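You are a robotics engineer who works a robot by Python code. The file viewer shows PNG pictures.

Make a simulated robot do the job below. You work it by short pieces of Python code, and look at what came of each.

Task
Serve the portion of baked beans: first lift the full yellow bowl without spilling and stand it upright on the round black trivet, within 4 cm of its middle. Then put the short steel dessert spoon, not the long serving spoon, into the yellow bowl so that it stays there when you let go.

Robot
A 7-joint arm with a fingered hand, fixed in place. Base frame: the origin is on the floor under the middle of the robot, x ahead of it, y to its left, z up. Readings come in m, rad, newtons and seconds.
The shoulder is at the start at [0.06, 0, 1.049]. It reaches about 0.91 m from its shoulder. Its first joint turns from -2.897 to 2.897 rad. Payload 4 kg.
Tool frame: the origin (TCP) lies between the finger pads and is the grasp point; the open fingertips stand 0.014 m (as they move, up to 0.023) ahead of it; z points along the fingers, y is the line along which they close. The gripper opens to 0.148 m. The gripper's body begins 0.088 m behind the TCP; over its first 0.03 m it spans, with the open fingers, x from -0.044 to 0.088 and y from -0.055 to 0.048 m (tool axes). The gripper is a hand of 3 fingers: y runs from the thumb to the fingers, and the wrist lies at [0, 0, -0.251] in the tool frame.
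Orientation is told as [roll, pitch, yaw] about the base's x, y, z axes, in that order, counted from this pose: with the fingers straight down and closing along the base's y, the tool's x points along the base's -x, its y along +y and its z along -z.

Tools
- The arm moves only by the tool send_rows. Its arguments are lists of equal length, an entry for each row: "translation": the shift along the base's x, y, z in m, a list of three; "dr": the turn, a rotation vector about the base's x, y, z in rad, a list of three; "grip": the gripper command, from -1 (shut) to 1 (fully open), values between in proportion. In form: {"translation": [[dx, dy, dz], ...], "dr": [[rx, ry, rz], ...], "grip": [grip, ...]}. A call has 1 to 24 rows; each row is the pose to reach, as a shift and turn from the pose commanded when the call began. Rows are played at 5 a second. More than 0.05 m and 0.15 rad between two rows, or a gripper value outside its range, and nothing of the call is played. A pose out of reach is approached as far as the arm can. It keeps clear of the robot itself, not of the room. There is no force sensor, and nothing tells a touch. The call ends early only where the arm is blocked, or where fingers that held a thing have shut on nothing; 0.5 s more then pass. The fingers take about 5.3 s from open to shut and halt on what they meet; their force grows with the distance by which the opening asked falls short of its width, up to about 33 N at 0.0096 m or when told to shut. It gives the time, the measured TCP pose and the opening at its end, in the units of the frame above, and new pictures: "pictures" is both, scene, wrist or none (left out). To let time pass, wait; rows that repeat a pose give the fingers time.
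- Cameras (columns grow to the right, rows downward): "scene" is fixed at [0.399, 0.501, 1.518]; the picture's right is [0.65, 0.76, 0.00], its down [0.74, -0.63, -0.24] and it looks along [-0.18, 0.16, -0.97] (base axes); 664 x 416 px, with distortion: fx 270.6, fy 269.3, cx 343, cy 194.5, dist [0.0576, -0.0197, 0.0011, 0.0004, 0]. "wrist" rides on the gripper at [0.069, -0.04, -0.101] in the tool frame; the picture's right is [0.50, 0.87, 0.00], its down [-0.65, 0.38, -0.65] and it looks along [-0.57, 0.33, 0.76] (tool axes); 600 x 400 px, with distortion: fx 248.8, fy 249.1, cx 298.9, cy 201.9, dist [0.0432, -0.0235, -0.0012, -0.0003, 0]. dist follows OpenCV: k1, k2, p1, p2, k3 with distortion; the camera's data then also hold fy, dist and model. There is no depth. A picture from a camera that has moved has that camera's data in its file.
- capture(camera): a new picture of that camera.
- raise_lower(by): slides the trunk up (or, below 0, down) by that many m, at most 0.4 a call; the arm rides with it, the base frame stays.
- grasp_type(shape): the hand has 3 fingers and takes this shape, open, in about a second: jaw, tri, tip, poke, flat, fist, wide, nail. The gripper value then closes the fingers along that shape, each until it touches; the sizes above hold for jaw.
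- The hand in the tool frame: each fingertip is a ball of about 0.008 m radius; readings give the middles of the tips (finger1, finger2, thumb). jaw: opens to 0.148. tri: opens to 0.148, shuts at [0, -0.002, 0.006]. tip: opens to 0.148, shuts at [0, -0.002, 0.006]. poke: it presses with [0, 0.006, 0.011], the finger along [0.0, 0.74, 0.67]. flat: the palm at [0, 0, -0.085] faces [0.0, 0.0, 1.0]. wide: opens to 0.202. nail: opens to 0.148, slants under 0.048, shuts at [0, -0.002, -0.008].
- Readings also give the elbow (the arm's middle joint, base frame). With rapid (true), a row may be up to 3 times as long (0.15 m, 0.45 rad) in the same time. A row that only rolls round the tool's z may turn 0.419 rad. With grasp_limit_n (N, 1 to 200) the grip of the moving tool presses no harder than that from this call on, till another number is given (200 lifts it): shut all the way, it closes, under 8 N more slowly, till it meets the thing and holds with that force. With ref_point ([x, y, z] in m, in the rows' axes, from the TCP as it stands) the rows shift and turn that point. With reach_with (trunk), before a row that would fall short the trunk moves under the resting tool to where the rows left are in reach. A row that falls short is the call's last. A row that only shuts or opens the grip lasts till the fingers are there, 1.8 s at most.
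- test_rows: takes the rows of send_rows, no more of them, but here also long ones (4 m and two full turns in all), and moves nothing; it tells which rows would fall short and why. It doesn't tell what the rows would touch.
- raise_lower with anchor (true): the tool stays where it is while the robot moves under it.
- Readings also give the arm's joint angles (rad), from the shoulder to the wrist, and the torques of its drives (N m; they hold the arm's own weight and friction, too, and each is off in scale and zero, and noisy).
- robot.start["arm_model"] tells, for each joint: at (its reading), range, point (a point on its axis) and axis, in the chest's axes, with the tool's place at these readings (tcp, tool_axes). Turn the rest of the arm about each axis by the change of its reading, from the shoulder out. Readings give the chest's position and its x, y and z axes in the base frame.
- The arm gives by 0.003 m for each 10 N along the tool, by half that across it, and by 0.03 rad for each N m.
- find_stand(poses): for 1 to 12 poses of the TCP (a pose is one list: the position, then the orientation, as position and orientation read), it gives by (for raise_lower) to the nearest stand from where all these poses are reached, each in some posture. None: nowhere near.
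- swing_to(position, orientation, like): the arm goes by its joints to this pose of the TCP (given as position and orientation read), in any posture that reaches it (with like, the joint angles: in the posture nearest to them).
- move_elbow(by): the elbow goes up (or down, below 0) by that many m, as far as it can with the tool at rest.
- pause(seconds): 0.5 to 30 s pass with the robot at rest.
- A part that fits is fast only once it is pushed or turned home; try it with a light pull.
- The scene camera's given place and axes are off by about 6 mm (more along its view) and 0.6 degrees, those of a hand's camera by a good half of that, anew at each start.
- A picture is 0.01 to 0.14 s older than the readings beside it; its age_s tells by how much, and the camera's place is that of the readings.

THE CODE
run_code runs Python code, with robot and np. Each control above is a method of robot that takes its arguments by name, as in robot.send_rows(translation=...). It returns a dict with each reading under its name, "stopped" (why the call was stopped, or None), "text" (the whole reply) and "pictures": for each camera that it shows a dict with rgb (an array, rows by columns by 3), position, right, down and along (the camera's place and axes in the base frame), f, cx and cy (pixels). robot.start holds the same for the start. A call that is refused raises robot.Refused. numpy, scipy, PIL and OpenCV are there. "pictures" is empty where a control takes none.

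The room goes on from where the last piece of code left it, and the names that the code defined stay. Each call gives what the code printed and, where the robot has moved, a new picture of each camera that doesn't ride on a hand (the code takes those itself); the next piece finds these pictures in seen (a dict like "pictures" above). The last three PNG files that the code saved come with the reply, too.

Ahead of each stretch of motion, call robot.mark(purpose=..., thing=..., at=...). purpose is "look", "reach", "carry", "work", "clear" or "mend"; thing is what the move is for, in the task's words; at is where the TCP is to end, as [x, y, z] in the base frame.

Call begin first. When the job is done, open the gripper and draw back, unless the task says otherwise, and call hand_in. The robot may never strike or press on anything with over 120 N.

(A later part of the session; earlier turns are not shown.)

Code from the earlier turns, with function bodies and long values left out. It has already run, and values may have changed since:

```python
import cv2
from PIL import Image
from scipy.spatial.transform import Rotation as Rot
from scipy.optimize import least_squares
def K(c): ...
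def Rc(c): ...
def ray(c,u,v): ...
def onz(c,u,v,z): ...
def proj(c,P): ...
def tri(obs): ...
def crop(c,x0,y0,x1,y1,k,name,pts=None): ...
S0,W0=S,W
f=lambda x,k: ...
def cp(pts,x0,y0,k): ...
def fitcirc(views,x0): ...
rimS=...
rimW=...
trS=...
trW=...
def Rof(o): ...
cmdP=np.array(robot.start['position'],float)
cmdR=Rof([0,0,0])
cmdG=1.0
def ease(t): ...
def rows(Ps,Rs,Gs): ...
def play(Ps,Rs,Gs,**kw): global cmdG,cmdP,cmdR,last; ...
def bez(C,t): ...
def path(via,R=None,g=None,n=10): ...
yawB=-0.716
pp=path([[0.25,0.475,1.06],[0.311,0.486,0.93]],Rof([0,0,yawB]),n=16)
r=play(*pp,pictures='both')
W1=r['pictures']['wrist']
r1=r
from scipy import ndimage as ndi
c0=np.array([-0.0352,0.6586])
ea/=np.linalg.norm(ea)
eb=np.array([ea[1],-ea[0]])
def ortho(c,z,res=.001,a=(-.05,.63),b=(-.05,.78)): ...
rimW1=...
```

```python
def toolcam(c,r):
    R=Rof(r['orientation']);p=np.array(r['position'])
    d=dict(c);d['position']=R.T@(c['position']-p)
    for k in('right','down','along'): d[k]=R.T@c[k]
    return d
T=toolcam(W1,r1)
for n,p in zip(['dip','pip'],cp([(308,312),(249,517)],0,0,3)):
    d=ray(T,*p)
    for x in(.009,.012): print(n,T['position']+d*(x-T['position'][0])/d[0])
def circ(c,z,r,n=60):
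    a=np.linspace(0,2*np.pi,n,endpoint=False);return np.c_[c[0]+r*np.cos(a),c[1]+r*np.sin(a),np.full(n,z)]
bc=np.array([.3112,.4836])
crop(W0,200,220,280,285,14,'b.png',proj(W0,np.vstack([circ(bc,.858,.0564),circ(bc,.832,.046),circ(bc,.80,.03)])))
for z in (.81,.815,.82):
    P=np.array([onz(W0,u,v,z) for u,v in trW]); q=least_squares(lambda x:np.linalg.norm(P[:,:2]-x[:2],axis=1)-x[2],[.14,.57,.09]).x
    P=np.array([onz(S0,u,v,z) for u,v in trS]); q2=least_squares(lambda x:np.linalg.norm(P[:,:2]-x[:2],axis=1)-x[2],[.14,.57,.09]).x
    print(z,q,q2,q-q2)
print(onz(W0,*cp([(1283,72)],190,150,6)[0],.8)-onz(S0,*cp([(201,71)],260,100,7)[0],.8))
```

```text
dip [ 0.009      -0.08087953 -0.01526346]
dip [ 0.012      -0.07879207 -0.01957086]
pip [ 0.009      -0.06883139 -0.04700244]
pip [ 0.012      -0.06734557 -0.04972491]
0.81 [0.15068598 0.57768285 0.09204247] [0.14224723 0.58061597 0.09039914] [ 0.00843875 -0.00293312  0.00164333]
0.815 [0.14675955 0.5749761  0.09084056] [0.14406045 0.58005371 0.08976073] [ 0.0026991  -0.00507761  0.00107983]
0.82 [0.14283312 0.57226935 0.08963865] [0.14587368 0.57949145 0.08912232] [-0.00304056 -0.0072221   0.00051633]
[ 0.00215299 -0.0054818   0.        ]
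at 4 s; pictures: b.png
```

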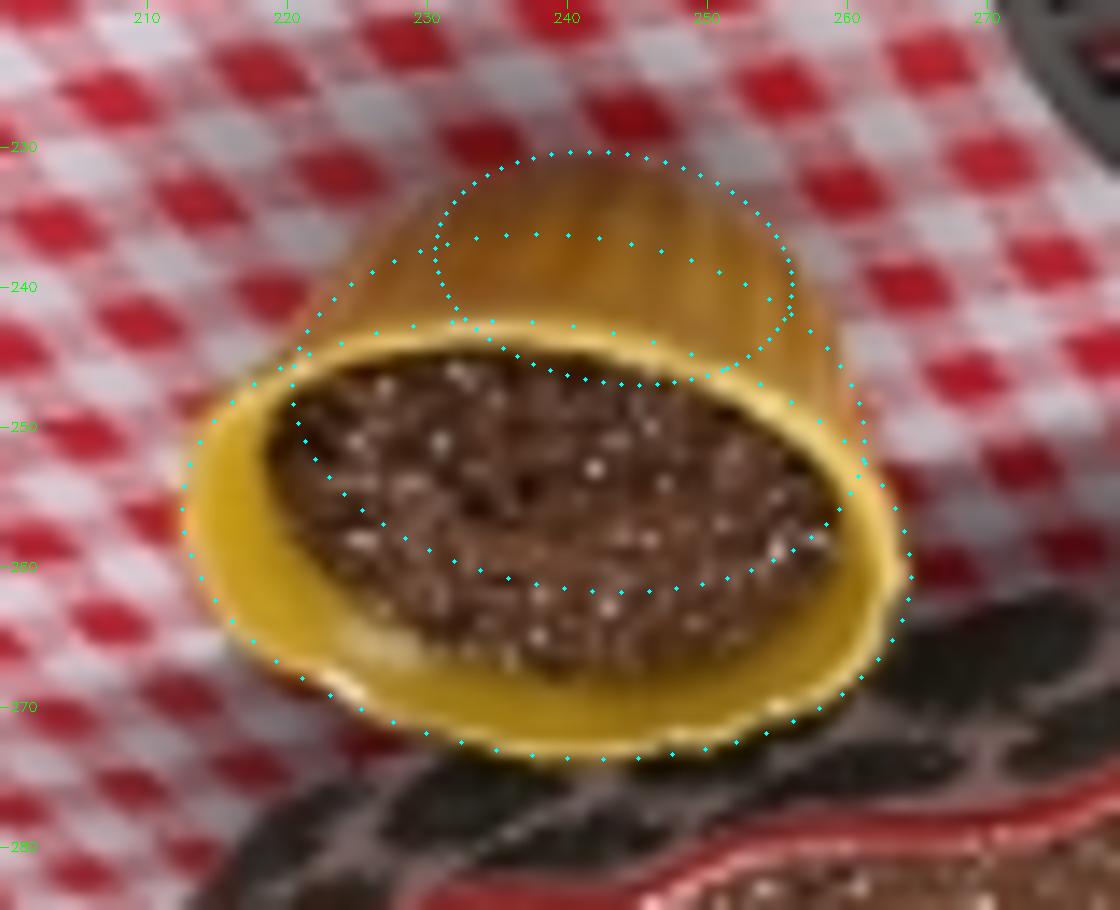

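View /workdir/runs/start0/b.png

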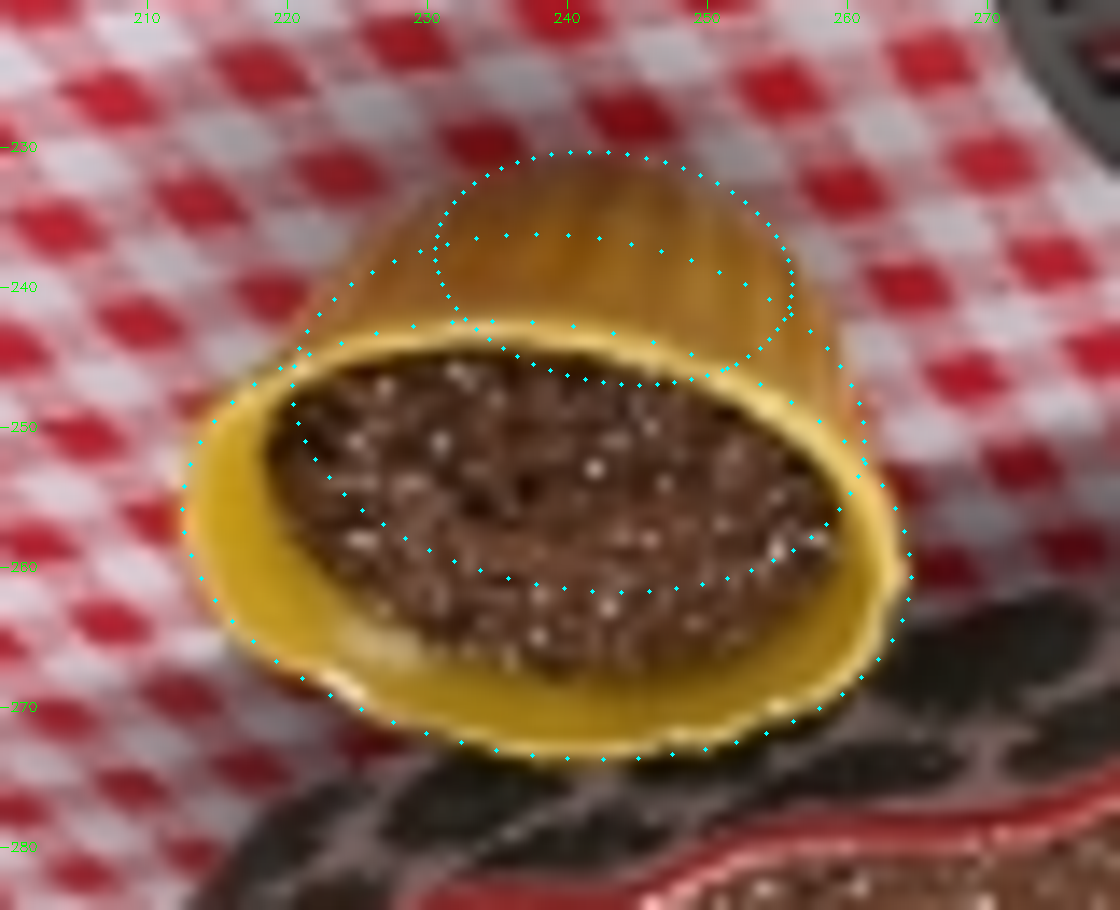

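```python
robot.mark(purpose='reach',thing='yellow bowl',at=[0.311,0.4835,0.844])
r=play(*path([[.311,.4835,.90],[.311,.4835,.844]],n=7),pictures='wrist')
W2=r['pictures']['wrist'];r2=r
r=play([cmdP],[cmdR],[-1],grasp_limit_n=18,pictures='both')
W3=r['pictures']['wrist'];r3=r
crop(W2,0,0,600,400,2,'a.png',proj(W2,circ(bc,.858,.0564)));crop(W3,0,0,600,400,2,'b.png',proj(W3,circ(bc,.858,.0564)))
```

```text
time_s: 5.3
position: [0.3131, 0.483, 0.8436]
orientation: [-0.003, -0.002, -0.717]
opening: 0.148
shape: jaw
fingertips: [[0.0705, 0.0403, 0.0055], [-0.0715, 0.0417, 0.0061], [-0.0002, -0.0816, 0.0062]]
joint angles: [-1.166, 0.794, -0.117, 1.422, 0.101, 0.934, 0.169]
joint torques: [0.49, -17.38, -0.08, -4.1, -0.06, 0.04, -0.12]
elbow: [0.1685, 0.2416, 1.2587]
joints allow a turn about the tool's z of: [3.316, -3.84]
trunk travel left (down, up): [-0.484, 0.106]
chest position: [0.0006, 0.0002, 1.0476]
chest axes: [[1.0, 0.0, -0.0001], [0.0, 1.0, -0.0002], [0.0001, 0.0002, 1.0]]
time_s: 9.6
position: [0.3115, 0.4836, 0.8425]
orientation: [-0.001, -0.002, -0.715]
opening: 0.0901
shape: jaw
fingertips: [[0.0442, 0.0258, 0.0061], [-0.0466, 0.0277, 0.0056], [0.0008, -0.053, 0.0051]]
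joint angles: [-1.166, 0.791, -0.117, 1.428, 0.101, 0.93, 0.169]
joint torques: [0.74, -18.89, -0.35, -5.67, -0.07, 0.16, -0.03]
elbow: [0.1679, 0.2421, 1.2577]
joints allow a turn about the tool's z of: [3.316, -3.84]
trunk travel left (down, up): [-0.484, 0.106]
chest position: [0.0006, 0.0004, 1.0476]
chest axes: [[1.0, 0.0, -0.0001], [0.0, 1.0, -0.0004], [0.0001, 0.0004, 1.0]]
at 10 s; pictures: scene, a.png, b.png
```

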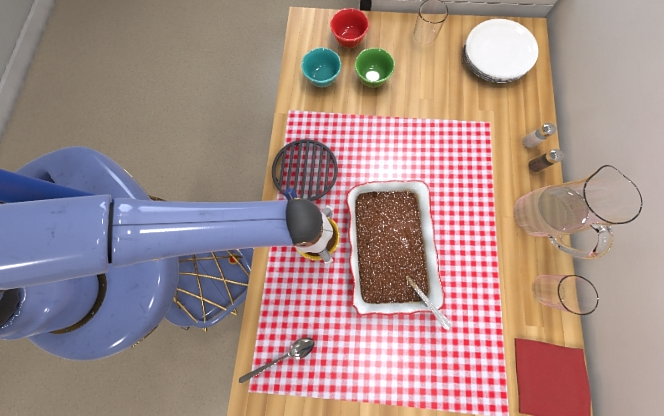

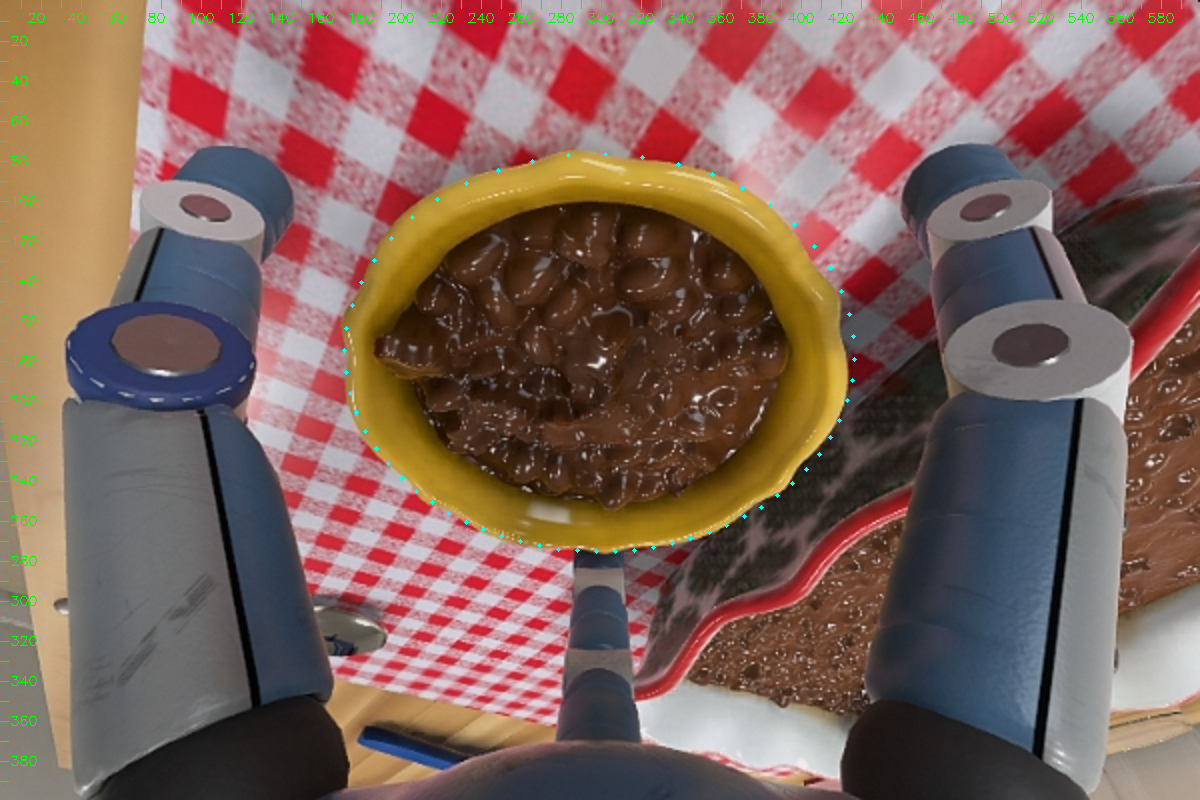

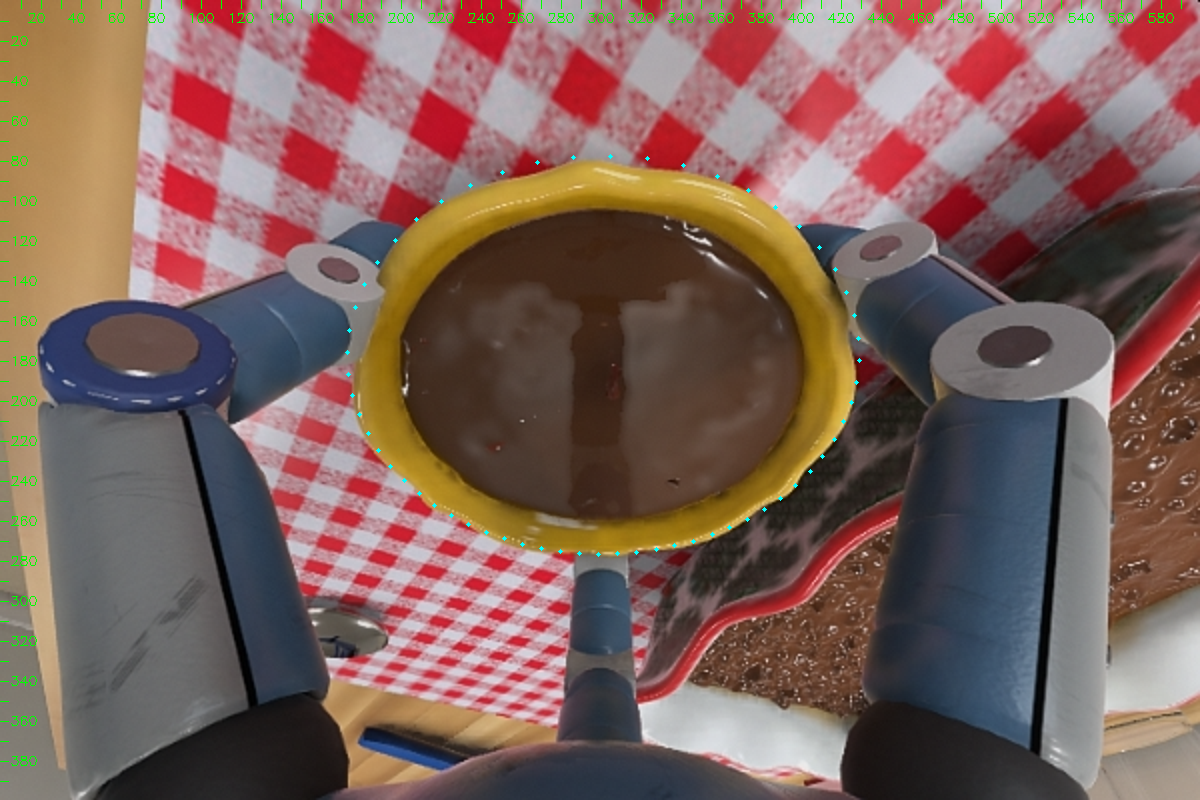

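```python
def rimpts(c):
    hsv=cv2.cvtColor(c['rgb'],cv2.COLOR_RGB2HSV)
    m=((hsv[...,0]>=20)&(hsv[...,0]<=30)&(hsv[...,1]>150)&(hsv[...,2]>90)).astype('u1')
    m=cv2.morphologyEx(m,cv2.MORPH_CLOSE,np.ones((5,5)))
    cs,h=cv2.findContours(m,cv2.RETR_CCOMP,cv2.CHAIN_APPROX_NONE)
    cs=sorted(cs,key=cv2.contourArea)[::-1]
    return cs[0][::4,0].astype(float),cs[1][::4,0].astype(float)
def fit3(c,pts,r,x0):
    D=np.array([ray(c,*p) for p in pts])
    def res(x):
        n=np.array([x[3],x[4],1]);t=((x[:3]-c['position'])@n)/(D@n)
        return np.linalg.norm(c['position']+D*t[:,None]-x[:3],axis=1)-r
    o=least_squares(res,list(x0)+[0,0],loss='soft_l1',f_scale=.001);return np.round(o.x,4),round(np.std(o.fun),5)
print(fitcirc([(c,rimpts(c)[0]) for c in (W1,W2)],[.31,.48,.86,.055]))
for c in (W1,W2,W3): print(fit3(c,rimpts(c)[0],.0558,[.311,.484,.858]))
for rr in (.044,.046,.048): print(fit3(W3,rimpts(W3)[1],rr,[.311,.484,.845]))
```

```text
(array([0.30961327, 0.48328485, 0.85895543, 0.05437542]), np.float64(0.000802390377055583))
(array([ 0.3122,  0.4828,  0.8533, -0.0201, -0.0139]), np.float64(0.0007))
(array([ 0.3111,  0.4825,  0.8566, -0.0087, -0.0052]), np.float64(0.00072))
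(array([ 0.3126,  0.4836,  0.8566, -0.0066,  0.0101]), np.float64(0.00095))
(array([ 0.3057,  0.4845,  0.8603,  0.0013, -0.0057]), np.float64(0.0008))
(array([ 0.309 ,  0.4839,  0.8565,  0.0016, -0.0058]), np.float64(0.00083))
(array([ 0.3123,  0.4833,  0.8526,  0.0018, -0.006 ]), np.float64(0.00087))
at 10 s; pictures: none, as the robot has not moved
```

```python
robot.mark(purpose='carry',thing='yellow bowl',at=[0.146,0.575,0.859])
pp=path([[.311,.4835,.915],[.25,.517,.90],[.146,.575,.91],[.146,.575,.868]],n=24)
print(np.round(pp[0],3)[::2])
r=play(*pp,pictures='both')
W4=r['pictures']['wrist'];S4=r['pictures']['scene'];r4=r
crop(W4,0,0,600,400,3,'a.png',proj(W4,circ([.1465,.5748],.815,.09)))
print(fit3(W4,rimpts(W4)[0],.0558,[.146,.575,.88]))
```

```text
[[0.311 0.484 0.845]
 [0.31  0.484 0.855]
 [0.307 0.486 0.87 ]
 [0.296 0.492 0.884]
 [0.278 0.502 0.894]
 [0.252 0.516 0.9  ]
 [0.221 0.533 0.901]
 [0.191 0.55  0.898]
 [0.167 0.563 0.892]
 [0.153 0.571 0.883]
 [0.147 0.574 0.875]
 [0.146 0.575 0.869]]
time_s: 14.7
position: [0.1471, 0.5748, 0.8686]
orientation: [-0.003, -0.002, -0.715]
opening: 0.0892
shape: jaw
fingertips: [[0.0433, 0.0276, 0.0058], [-0.0472, 0.0286, 0.0056], [-0.0003, -0.0518, 0.0043]]
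joint angles: [-1.482, 0.867, -0.108, 1.196, 0.093, 1.087, 0.515]
joint torques: [0.32, -21.03, -0.45, -6.38, -0.06, 0.02, -0.03]
elbow: [0.0882, 0.2799, 1.2388]
joints allow a turn about the tool's z of: [2.793, -4.014]
trunk travel left (down, up): [-0.484, 0.106]
chest position: [0.0005, 0.0005, 1.048]
chest axes: [[1.0, 0.0, 0.0], [0.0, 1.0, -0.0005], [0.0, 0.0005, 1.0]]
(array([ 0.1462,  0.5767,  0.8812, -0.0094,  0.0129]), np.float64(0.001))
at 15 s; pictures: scene, a.png
```

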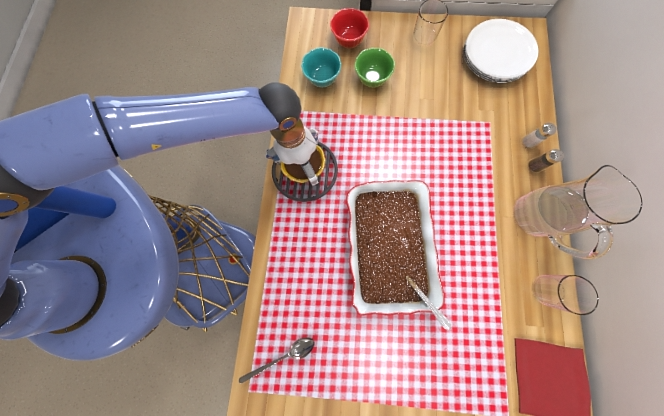

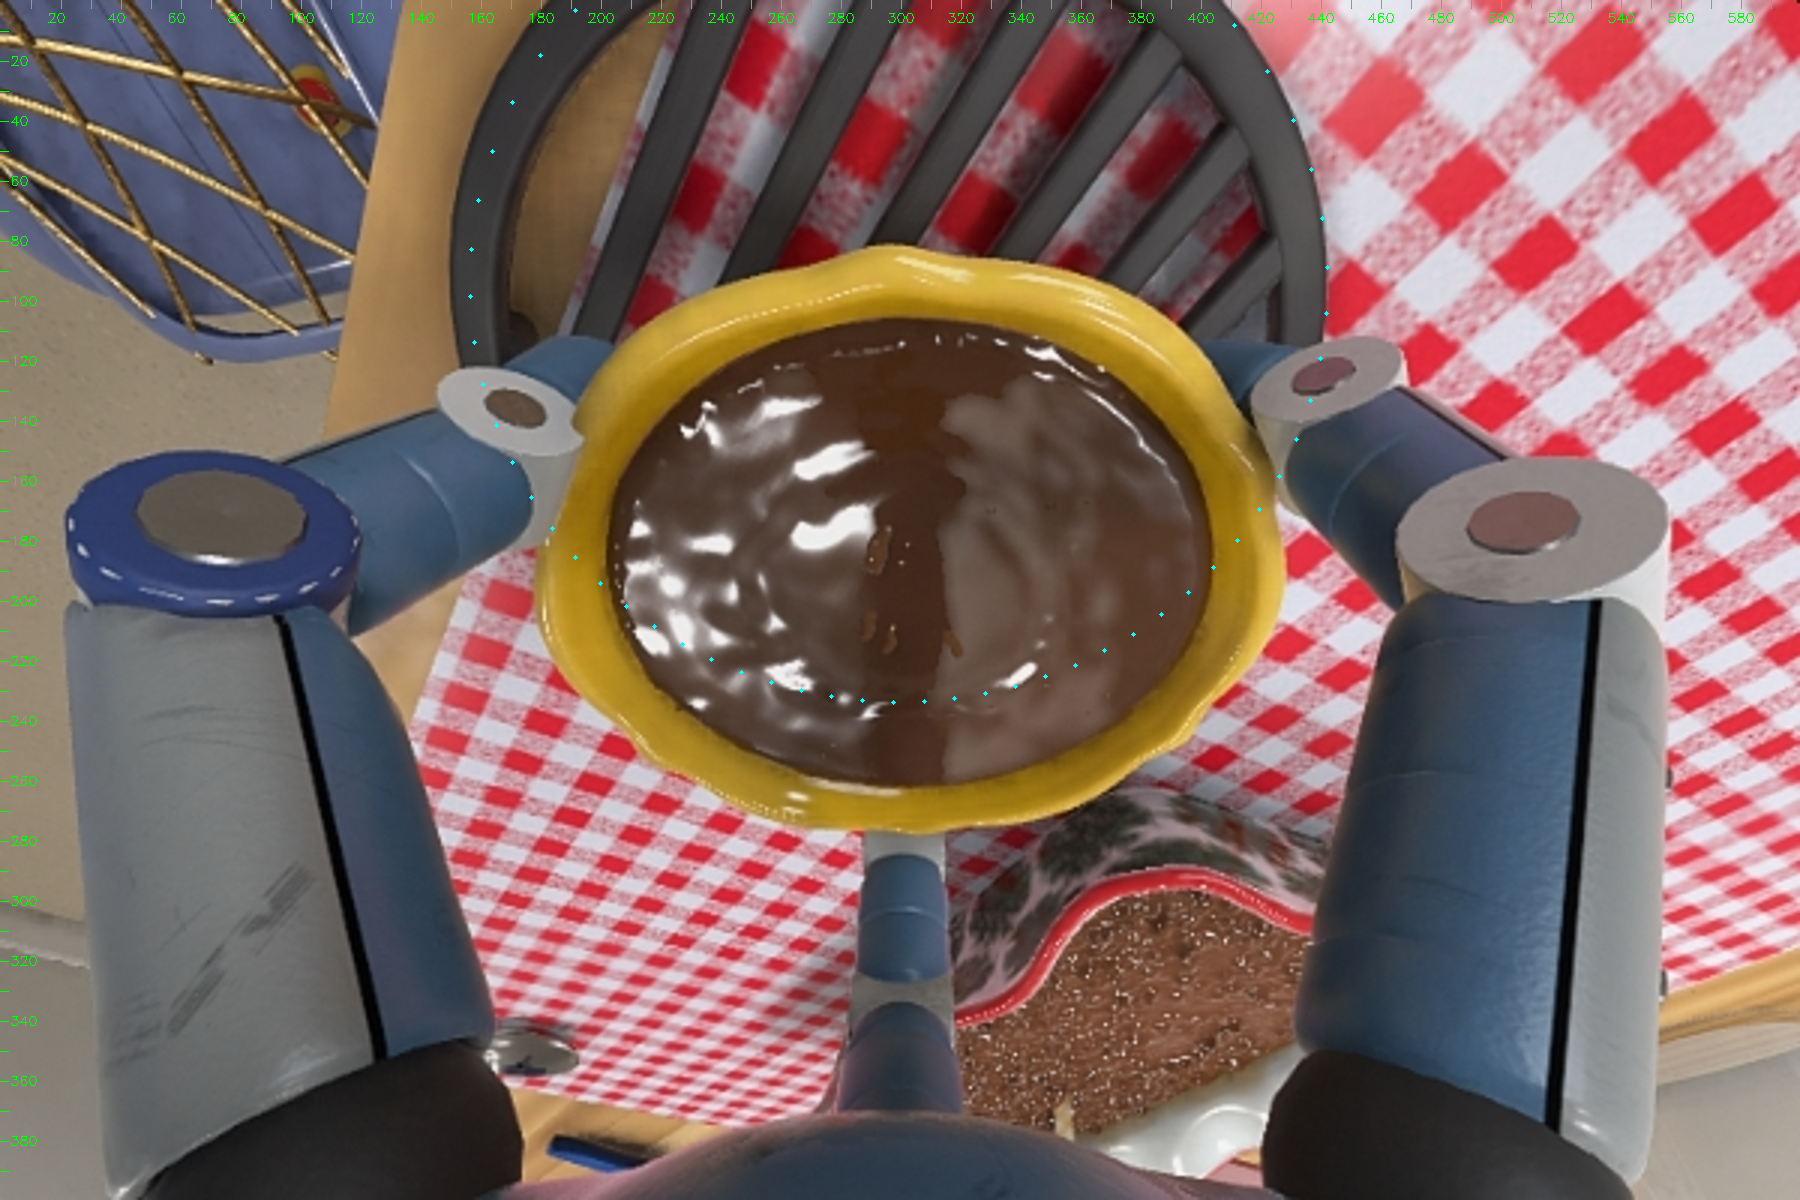

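```python
trW4=cp([(530,0),(492,70),(466,150),(452,240),(452,320),(1232,10),(1275,75),(1307,160),(1324,250),(1324,325)],0,0,3)
print(fitcirc([(W0,trW),(W4,trW4)],[.14,.57,.81,.085]))
for z in (.812,.815,.818,.821):
    P=np.array([onz(W4,u,v,z) for u,v in trW4]); print(z,least_squares(lambda x:np.linalg.norm(P[:,:2]-x[:2],axis=1)-x[2],[.14,.57,.09]).x)
# cloth check centres in each view
def checks(c):
    o=ortho(c,.8).astype('f'); red=(o[...,0]-o[...,1])/(o[...,0]+10)
    g=ndi.gaussian_filter(red,3.5)
    x=np.arange(-19,20);t=np.cos(2*np.pi*x/25.3)[None,:]+np.cos(2*np.pi*x/26.3)[:,None]
    m=np.pad(cv2.matchTemplate(red,t.astype('f'),cv2.TM_CCOEFF_NORMED),19)
    pk=np.argwhere((m==ndi.maximum_filter(m,15))&(m>.82))
    out=[]
    for y,x in pk:
        dx=.5*(m[y,x-1]-m[y,x+1])/(m[y,x-1]-2*m[y,x]+m[y,x+1]);dy=.5*(m[y-1,x]-m[y+1,x])/(m[y-1,x]-2*m[y,x]+m[y+1,x])
        out.append(((x+dx)*.001-.05,(y+dy)*.001-.05))
    ab=np.array(out);P=np.c_[c0+ab[:,:1]*ea+ab[:,1:]*eb,np.full(len(ab),.8)]
    return ab,proj(c,P)
from scipy.spatial import cKDTree
def adj(c,d,wrist):
    R=Rc(c);o=dict(c);o['position']=c['position']+R.T@d[:3]
    R2=Rot.from_rotvec(d[3:6]).as_matrix()@R;o['right'],o['down'],o['along']=R2;return o
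def bundle(Ws):
    abS,uvS=checks(S0);tree=cKDTree(abS+[-.003,.0075])
    DS=np.array([Rc(S0)@ray(S0,*p) for p in uvS]);M=[]
    for c in Ws:
        ab,uv=checks(c);d,i=tree.query(ab);k=d<.008
        M.append((c,i[k],uv[k]));print(k.sum(),end=' ')
    def res(x):
        s=adj(S0,x[1:7],0);D=DS@Rc(s);P=s['position']+D*((x[0]-s['position'][2])/D[:,2])[:,None]
        out=[x[1:4]/.006,x[4:7]/.01,x[7:10]/.003,x[10:13]/.006]
        for j,(c,i,uv) in enumerate(M):
            e=x[13+6*j:19+6*j];out+=[e[:3]/.0005,e[3:]/.0015,((proj(adj(c,x[7:13]+e,1),P[i])-uv)/1.0).ravel()]
        return np.concatenate(out)
    o=least_squares(res,np.r_[.8,np.zeros(12+6*len(Ws))],loss='soft_l1')
    C=np.linalg.inv(o.jac.T@o.jac)
    print('z',o.x[0],np.sqrt(C[0,0]),'scene',o.x[1:7].round(4),'wrist',o.x[7:13].round(4),np.sqrt(np.diag(C)[7:13]).round(4),'rms',np.std(o.fun));return o.x
X=bundle([W0,W1,W2,W4])
print(fitcirc([(adj(S0,X[1:7],0),trS),(adj(W0,X[7:13]+X[13:19],1),trW),(adj(W4,X[7:13]+X[31:37],1),trW4)],[.14,.57,.81,.085]))
```

```text
(array([0.14392017, 0.57300298, 0.8185495 , 0.08991032]), np.float64(0.0008180920650215534))
0.812 [0.14532981 0.57256298 0.09265048]
0.815 [0.14383306 0.57291102 0.09088234]
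0.818 [0.14233631 0.57325905 0.08911421]
0.821 [0.14083956 0.57360709 0.08734607]
297 120 49 105 z 0.8009897278274021 0.0029011854739570617 scene [ 0.0003 -0.0007 -0.0021  0.0067  0.0056  0.0012] wrist [ 0.0013 -0.0001  0.0006 -0.      0.0014  0.0026] [0.0016 0.0022 0.0024 0.0011 0.0022 0.0023] rms 0.16539431392168863
(array([0.14473048, 0.57404876, 0.81690887, 0.09002821]), np.float64(0.0008952314968490436))
at 15 s; pictures: none, as the robot has not moved
```

```python
robot.mark(purpose='carry',thing='yellow bowl',at=[0.1448,0.574,0.8585])
r=play(*path([[.1448,.574,.8585]],n=5),pictures='wrist')
W5=r['pictures']['wrist'];r5=r
print(fit3(W5,rimpts(W5)[0],.0558,[.146,.575,.88]))
crop(W5,0,0,600,400,2,'a.png')
```

```text
time_s: 16.0
position: [0.1453, 0.5742, 0.8602]
orientation: [-0.001, -0.003, -0.719]
opening: 0.0892
shape: jaw
fingertips: [[0.0433, 0.0276, 0.0058], [-0.0472, 0.0286, 0.0056], [0.0002, -0.0508, 0.0051]]
joint angles: [-1.484, 0.873, -0.106, 1.21, 0.093, 1.065, 0.517]
joint torques: [-0.23, -18.74, -0.52, -5.18, -0.03, 0.25, -0.06]
elbow: [0.0877, 0.28, 1.237]
joints allow a turn about the tool's z of: [2.793, -4.014]
trunk travel left (down, up): [-0.484, 0.106]
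chest position: [0.0005, 0.0003, 1.0481]
chest axes: [[1.0, 0.0, 0.0], [0.0, 1.0, -0.0003], [0.0, 0.0003, 1.0]]
(array([ 0.1457,  0.5768,  0.8734, -0.011 ,  0.0079]), np.float64(0.00096))
at 16 s; pictures: scene, a.png
```

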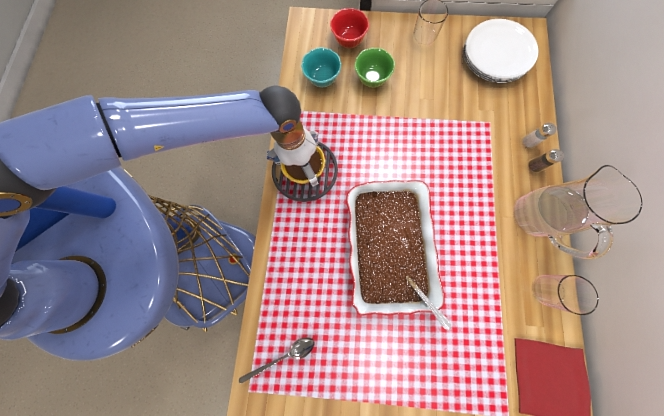

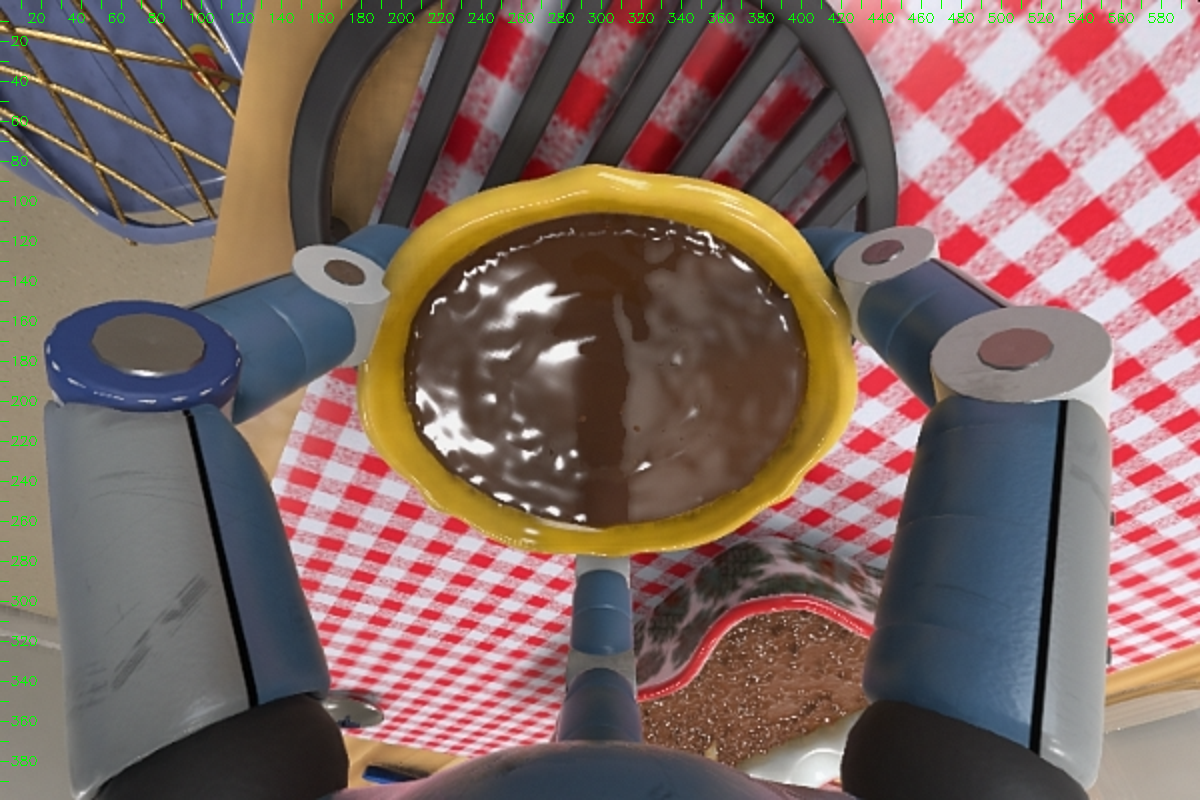

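```python
robot.mark(purpose='clear',thing='yellow bowl',at=[0.1448,0.574,0.8585])
r=play([cmdP],[cmdR],[1.0],pictures='wrist')
W6=r['pictures']['wrist'];r6=r
print(fit3(W6,rimpts(W6)[0],.0558,[.146,.575,.88]))
crop(W6,0,0,600,400,2,'a.png')
Sa=adj(S0,X[1:7],0);W1a=adj(W1,X[7:13]+X[19:25],1);W2a=adj(W2,X[7:13]+X[25:31],1)
sp=cp([(885,205),(635,345),(143,613)],225,320,10)
print('tip',tri([(Sa,*sp[0]),(W1a,*cp([(636,768)],0,0,3)[0]),(W2a,*cp([(388,636)],0,0,2)[0])]))
print('neck',tri([(Sa,*sp[1]),(W1a,*cp([(488,768)],0,0,3)[0])]))
print('end',tri([(Sa,*sp[2]),(W2a,*cp([(54,606)],0,0,2)[0])]))
```

```text
time_s: 17.8
position: [0.1462, 0.5747, 0.8605]
orientation: [-0.003, -0.003, -0.719]
opening: 0.148
shape: jaw
fingertips: [[0.0712, 0.0407, 0.0059], [-0.0716, 0.0411, 0.0062], [-0.0001, -0.0819, 0.0065]]
joint angles: [-1.482, 0.874, -0.106, 1.21, 0.093, 1.065, 0.515]
joint torques: [0.55, -18.62, -0.36, -5.37, 0.0, 0.1, -0.02]
elbow: [0.0902, 0.2817, 1.237]
joints allow a turn about the tool's z of: [2.793, -4.014]
trunk travel left (down, up): [-0.484, 0.106]
chest position: [0.0005, 0.0003, 1.048]
chest axes: [[1.0, 0.0, 0.0], [0.0, 1.0, -0.0002], [0.0, 0.0002, 1.0]]
(array([ 0.1469,  0.5758,  0.8747, -0.0129, -0.0067]), np.float64(0.0007))
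tip (array([0.49088395, 0.32826119, 0.81551641]), [array([ 0.5, -0.1]), array([-0.1,  0.1]), array([-0.8, -0.1])])
neck (array([0.47470503, 0.265973  , 0.8185901 ]), [array([-0.3,  0. ]), array([0.6, 0.1])])
end (array([0.44609297, 0.14390921, 0.80380316]), [array([-0.3, -0.1]), array([0.8, 0.1])])
at 18 s; pictures: scene, a.png
```

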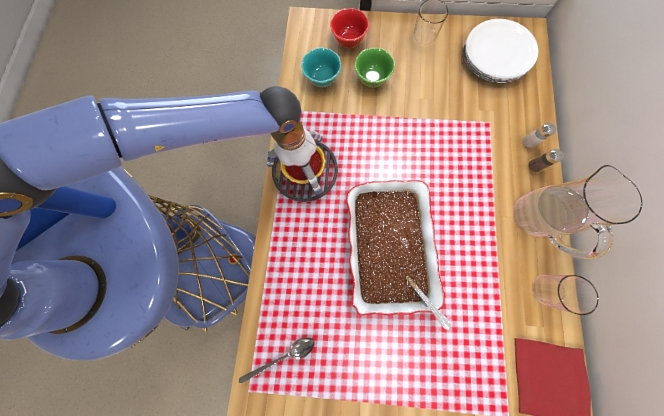

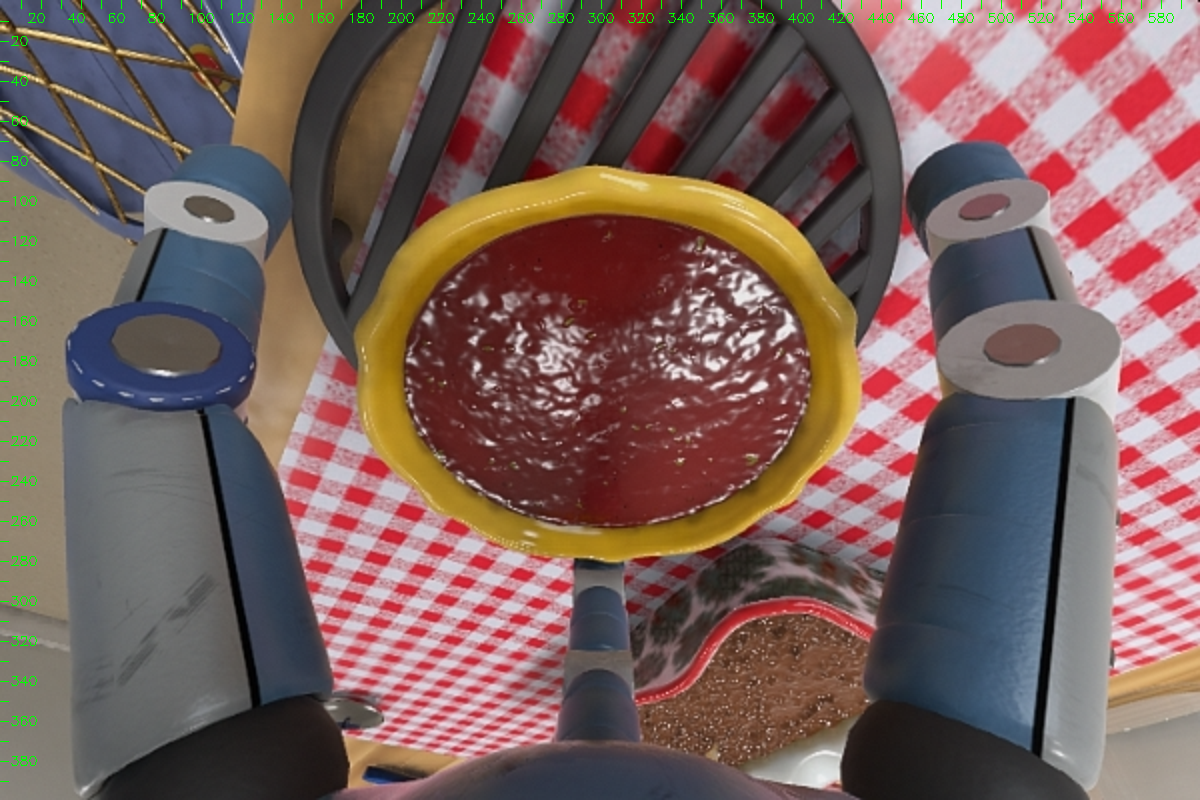

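```python
def trap(t,a=.25):
    t=min(max(t,0),1);v=1/(1-a)
    return v*t*t/(2*a) if t<a else (1-v*(1-t)**2/(2*a) if t>1-a else v*(t-a/2))
yawS=np.radians(76.8);RS=Rof([0,-.09,yawS])
gp=np.array([.4621,.2121,.817])+RS@[0,.004,0]
hov=gp-RS[:,2]*.045
n=24
Ps=[bez([cmdP,[.1448,.574,.98],[.1448,.574,.97],[hov[0],hov[1],.96],hov],trap((i+1)/n,.2)) for i in range(n)]
rv=Rot.from_matrix(RS@cmdR.T).as_rotvec()
Rs=[Rot.from_rotvec(rv*trap((i-1)/(n-2))).as_matrix()@cmdR for i in range(n)]
Gs=[1-1.5*min(max((i-3)/20,0),1) for i in range(n)]
print(np.c_[np.round(Ps,3),np.round(Gs,2)][:9],np.linalg.norm(np.diff(Ps,axis=0),axis=1).max())
t=robot.test_rows(**rows(Ps,Rs,Gs));print(t['text'])
if 'every row is in reach' in t['text'] and np.linalg.norm(np.diff(Ps,axis=0),axis=1).max()<.05:
    robot.mark(purpose='reach',thing='short steel dessert spoon',at=gp.round(4).tolist())
    r=play(Ps,Rs,Gs,pictures='both');W7=r['pictures']['wrist'];S7=r['pictures']['scene'];r7=r
    crop(W7,0,0,600,400,3,'a.png');crop(S7,200,120,400,416,4,'b.png')
```

```text
[[0.145 0.574 0.861 1.   ]
 [0.145 0.574 0.869 1.   ]
 [0.145 0.574 0.88  1.   ]
 [0.146 0.573 0.895 1.   ]
 [0.148 0.571 0.911 0.92 ]
 [0.152 0.566 0.925 0.85 ]
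 [0.159 0.558 0.936 0.78 ]
 [0.169 0.546 0.945 0.7  ]
 [0.182 0.53  0.951 0.62 ]] 0.044894727084067505
every row is in reach
fingertips at the last pose, as now bent (base frame): [[0.402, 0.15, 0.85], [0.434, 0.288, 0.862], [0.538, 0.191, 0.856]]
time_s: 23.1
position: [0.4575, 0.2097, 0.8624]
orientation: [0.005, -0.088, 1.336]
opening: 0.0389
shape: jaw
fingertips: [[0.024, 0.0141, 0.0052], [-0.0246, 0.0126, 0.0045], [-0.0001, -0.025, 0.0065]]
joint angles: [-0.321, 0.497, 0.15, 1.913, 0.0, 0.682, -2.456]
joint torques: [0.01, -13.82, 0.68, -4.13, -0.04, 0.02, 0.0]
elbow: [0.2424, 0.0649, 1.3262]
joints allow a turn about the tool's z of: [6.283, -1.396]
trunk travel left (down, up): [-0.484, 0.106]
chest position: [0.0008, 0.0013, 1.0491]
chest axes: [[1.0, 0.0, -0.0001], [0.0, 1.0, -0.0001], [0.0001, 0.0001, 1.0]]
at 23 s; pictures: scene, a.png, b.png
```

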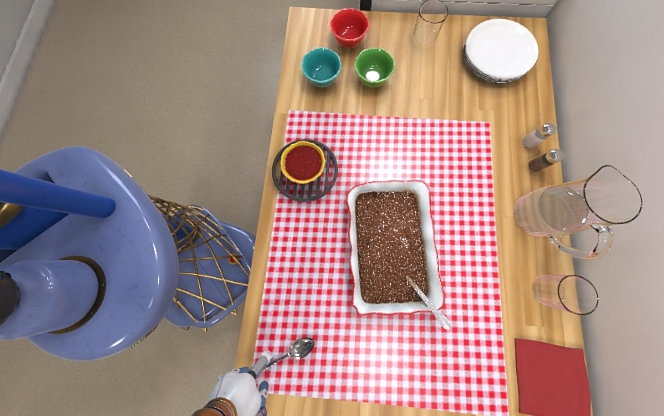

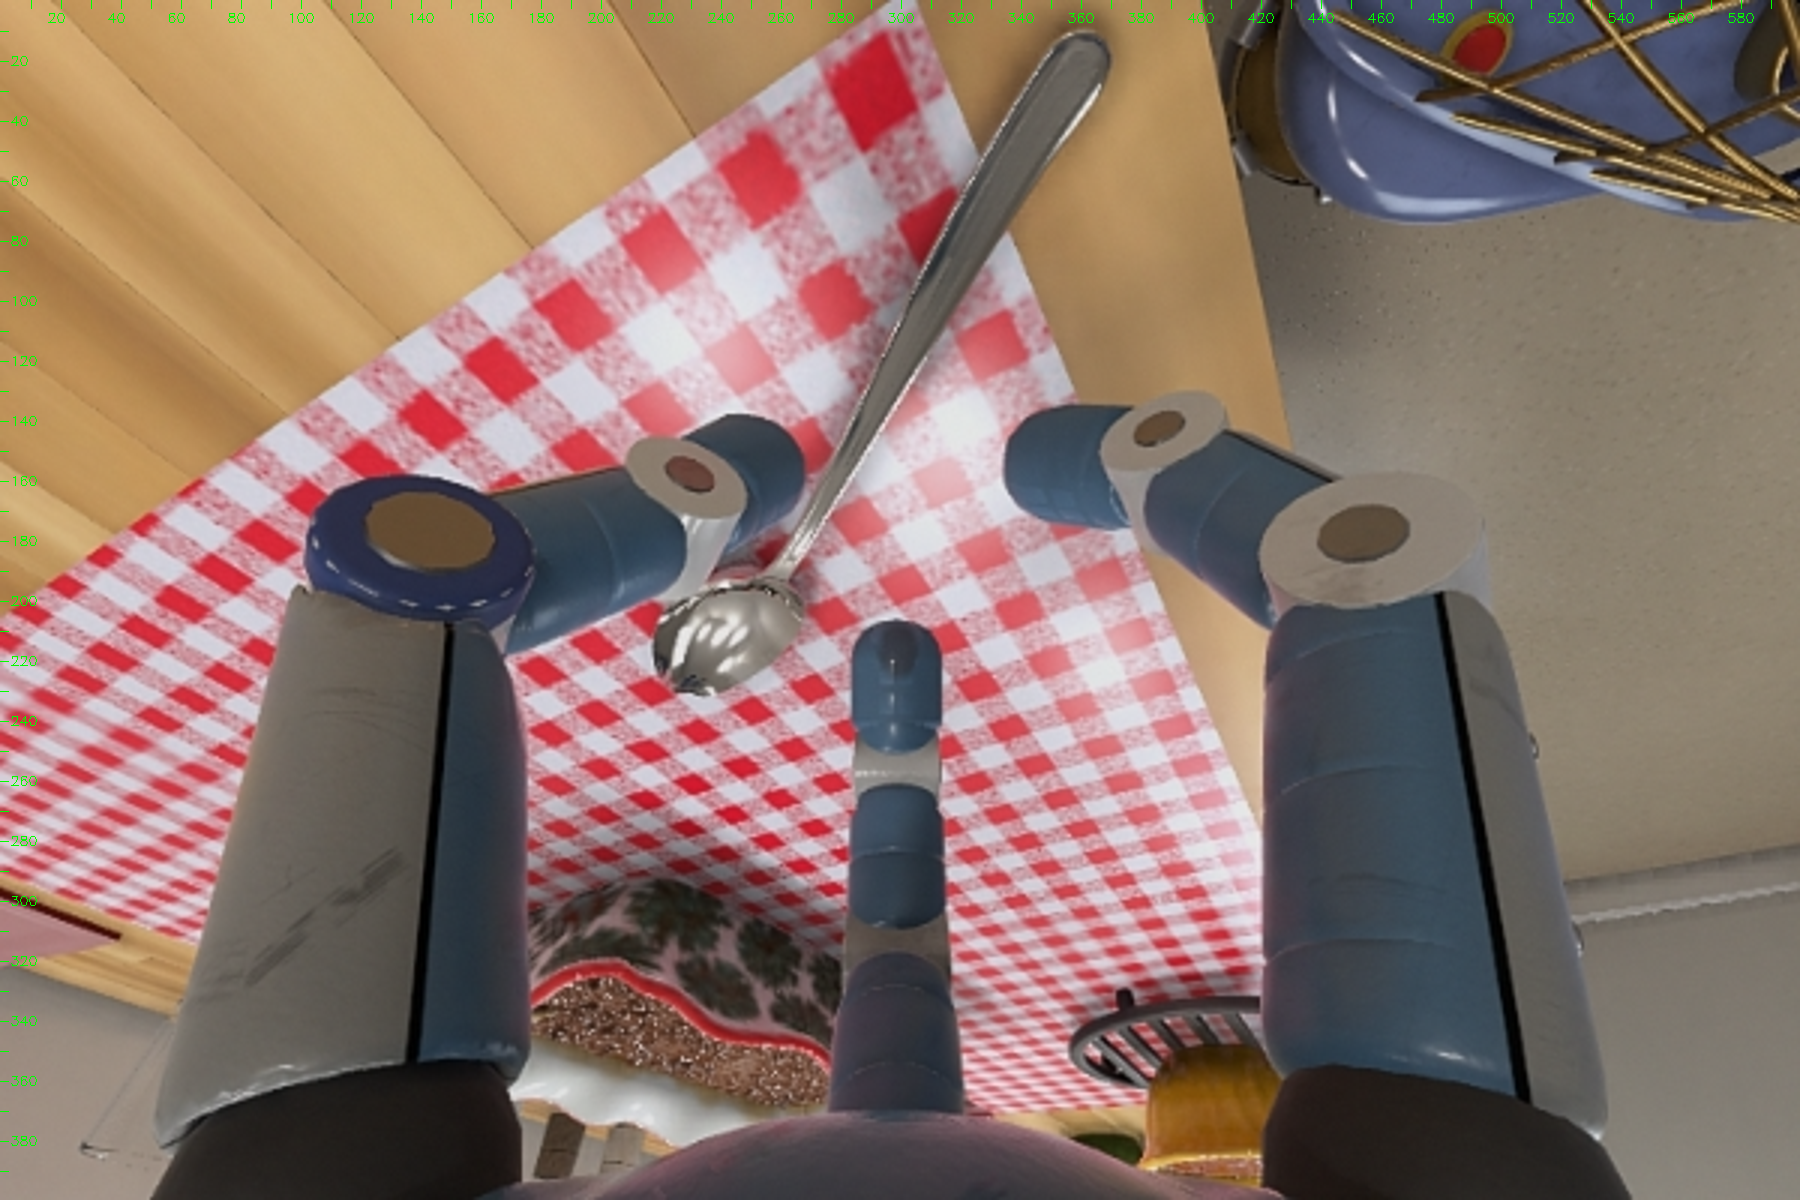

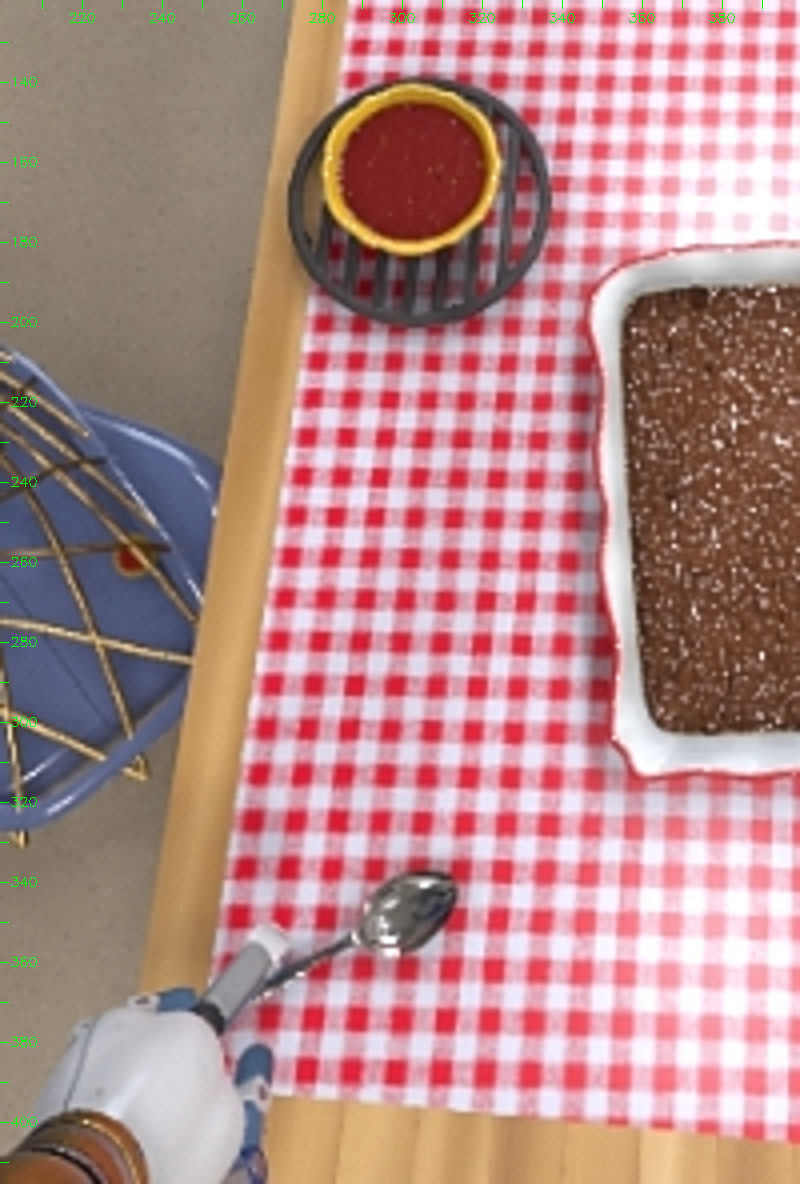

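```python
X=bundle([W0,W1,W2,W4,W7])
A=lambda c,j:adj(c,X[7:13]+X[13+6*j:19+6*j],1)
Sa=adj(S0,X[1:7],0);W1a=A(W1,1);W2a=A(W2,2);W7a=A(W7,4)
print(X[13:].reshape(-1,6).round(4))
tip=tri([(Sa,*sp[0]),(W1a,*cp([(636,768)],0,0,3)[0]),(W2a,*cp([(388,636)],0,0,2)[0]),(W7a,*cp([(682,692)],0,0,3)[0])]);print(tip)
neck=tri([(Sa,*sp[1]),(W1a,*cp([(488,768)],0,0,3)[0]),(W7a,*cp([(779,571)],0,0,3)[0])]);print(neck)
end=tri([(Sa,*sp[2]),(W2a,*cp([(54,606)],0,0,2)[0]),(W7a,*cp([(1096,33)],0,0,3)[0])]);print(end)
tip,neck,end=tip[0],neck[0],end[0]
h=(tip-end)*[1,1,0];h/=np.linalg.norm(h);nn=np.array([-h[1],h[0],0]);print(np.degrees(np.arctan2(h[1],h[0])),(neck-end)@nn)
# rectified top view in the plane of the handle
ax=(neck-end)/np.linalg.norm(neck-end)
def rect(c):
    s,t=np.meshgrid(np.arange(-.01,.2,.000125),np.arange(-.025,.025,.000125))
    uv=proj(c,end+s.reshape(-1,1)*ax+t.reshape(-1,1)*nn).astype('f')
    im=cv2.remap(c['rgb'],uv[:,0].reshape(s.shape),uv[:,1].reshape(s.shape),cv2.INTER_CUBIC)
    for k in range(20):
        cv2.circle(im,(80+80*k,200),2,(0,255,0),-1);cv2.putText(im,str(k),(75+80*k,20),0,.5,(0,0,0),2)
        for d in(-40,40): cv2.circle(im,(80+80*k,200+d),1,(0,0,255),-1)
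    return im
Image.fromarray(np.vstack([rect(Sa),rect(W7a),rect(W1a)])).save('a.png')
```

```text
297 120 49 105 105 z 0.8010244096229296 0.0031748228238193403 scene [ 0.0002  0.0011 -0.0017  0.0073  0.006  -0.0011] wrist [ 0.0002  0.0009  0.002  -0.0002  0.003   0.001 ] [0.0008 0.0022 0.0023 0.0009 0.0017 0.0017] rms 0.17749413297985175
[[ 0.     -0.0002 -0.0001 -0.     -0.001   0.0001]
 [-0.0003 -0.      0.0001 -0.0004  0.0013 -0.    ]
 [ 0.0001 -0.0001 -0.0002 -0.0003 -0.0005  0.0002]
 [ 0.0001  0.0006  0.      0.0014  0.0004 -0.    ]
 [-0.     -0.0001  0.0002 -0.0004  0.0001 -0.0003]]
(array([0.49358027, 0.32535419, 0.8141477 ]), [array([0.7, 0.8]), array([0.1, 0.2]), array([-0.5, -0.4]), array([2.2, 0.4])])
(array([0.47592959, 0.26292184, 0.81673076]), [array([-0.4,  0.4]), array([ 0.6, -0.7]), array([-0.5,  0.9])])
(array([0.44675523, 0.14141098, 0.80327643]), [array([-0.4,  0.2]), array([ 0.8, -0.2]), array([-0.3,  1.1])])
75.71798707696576 0.0017034220240249383
at 23 s; pictures: a.png
```

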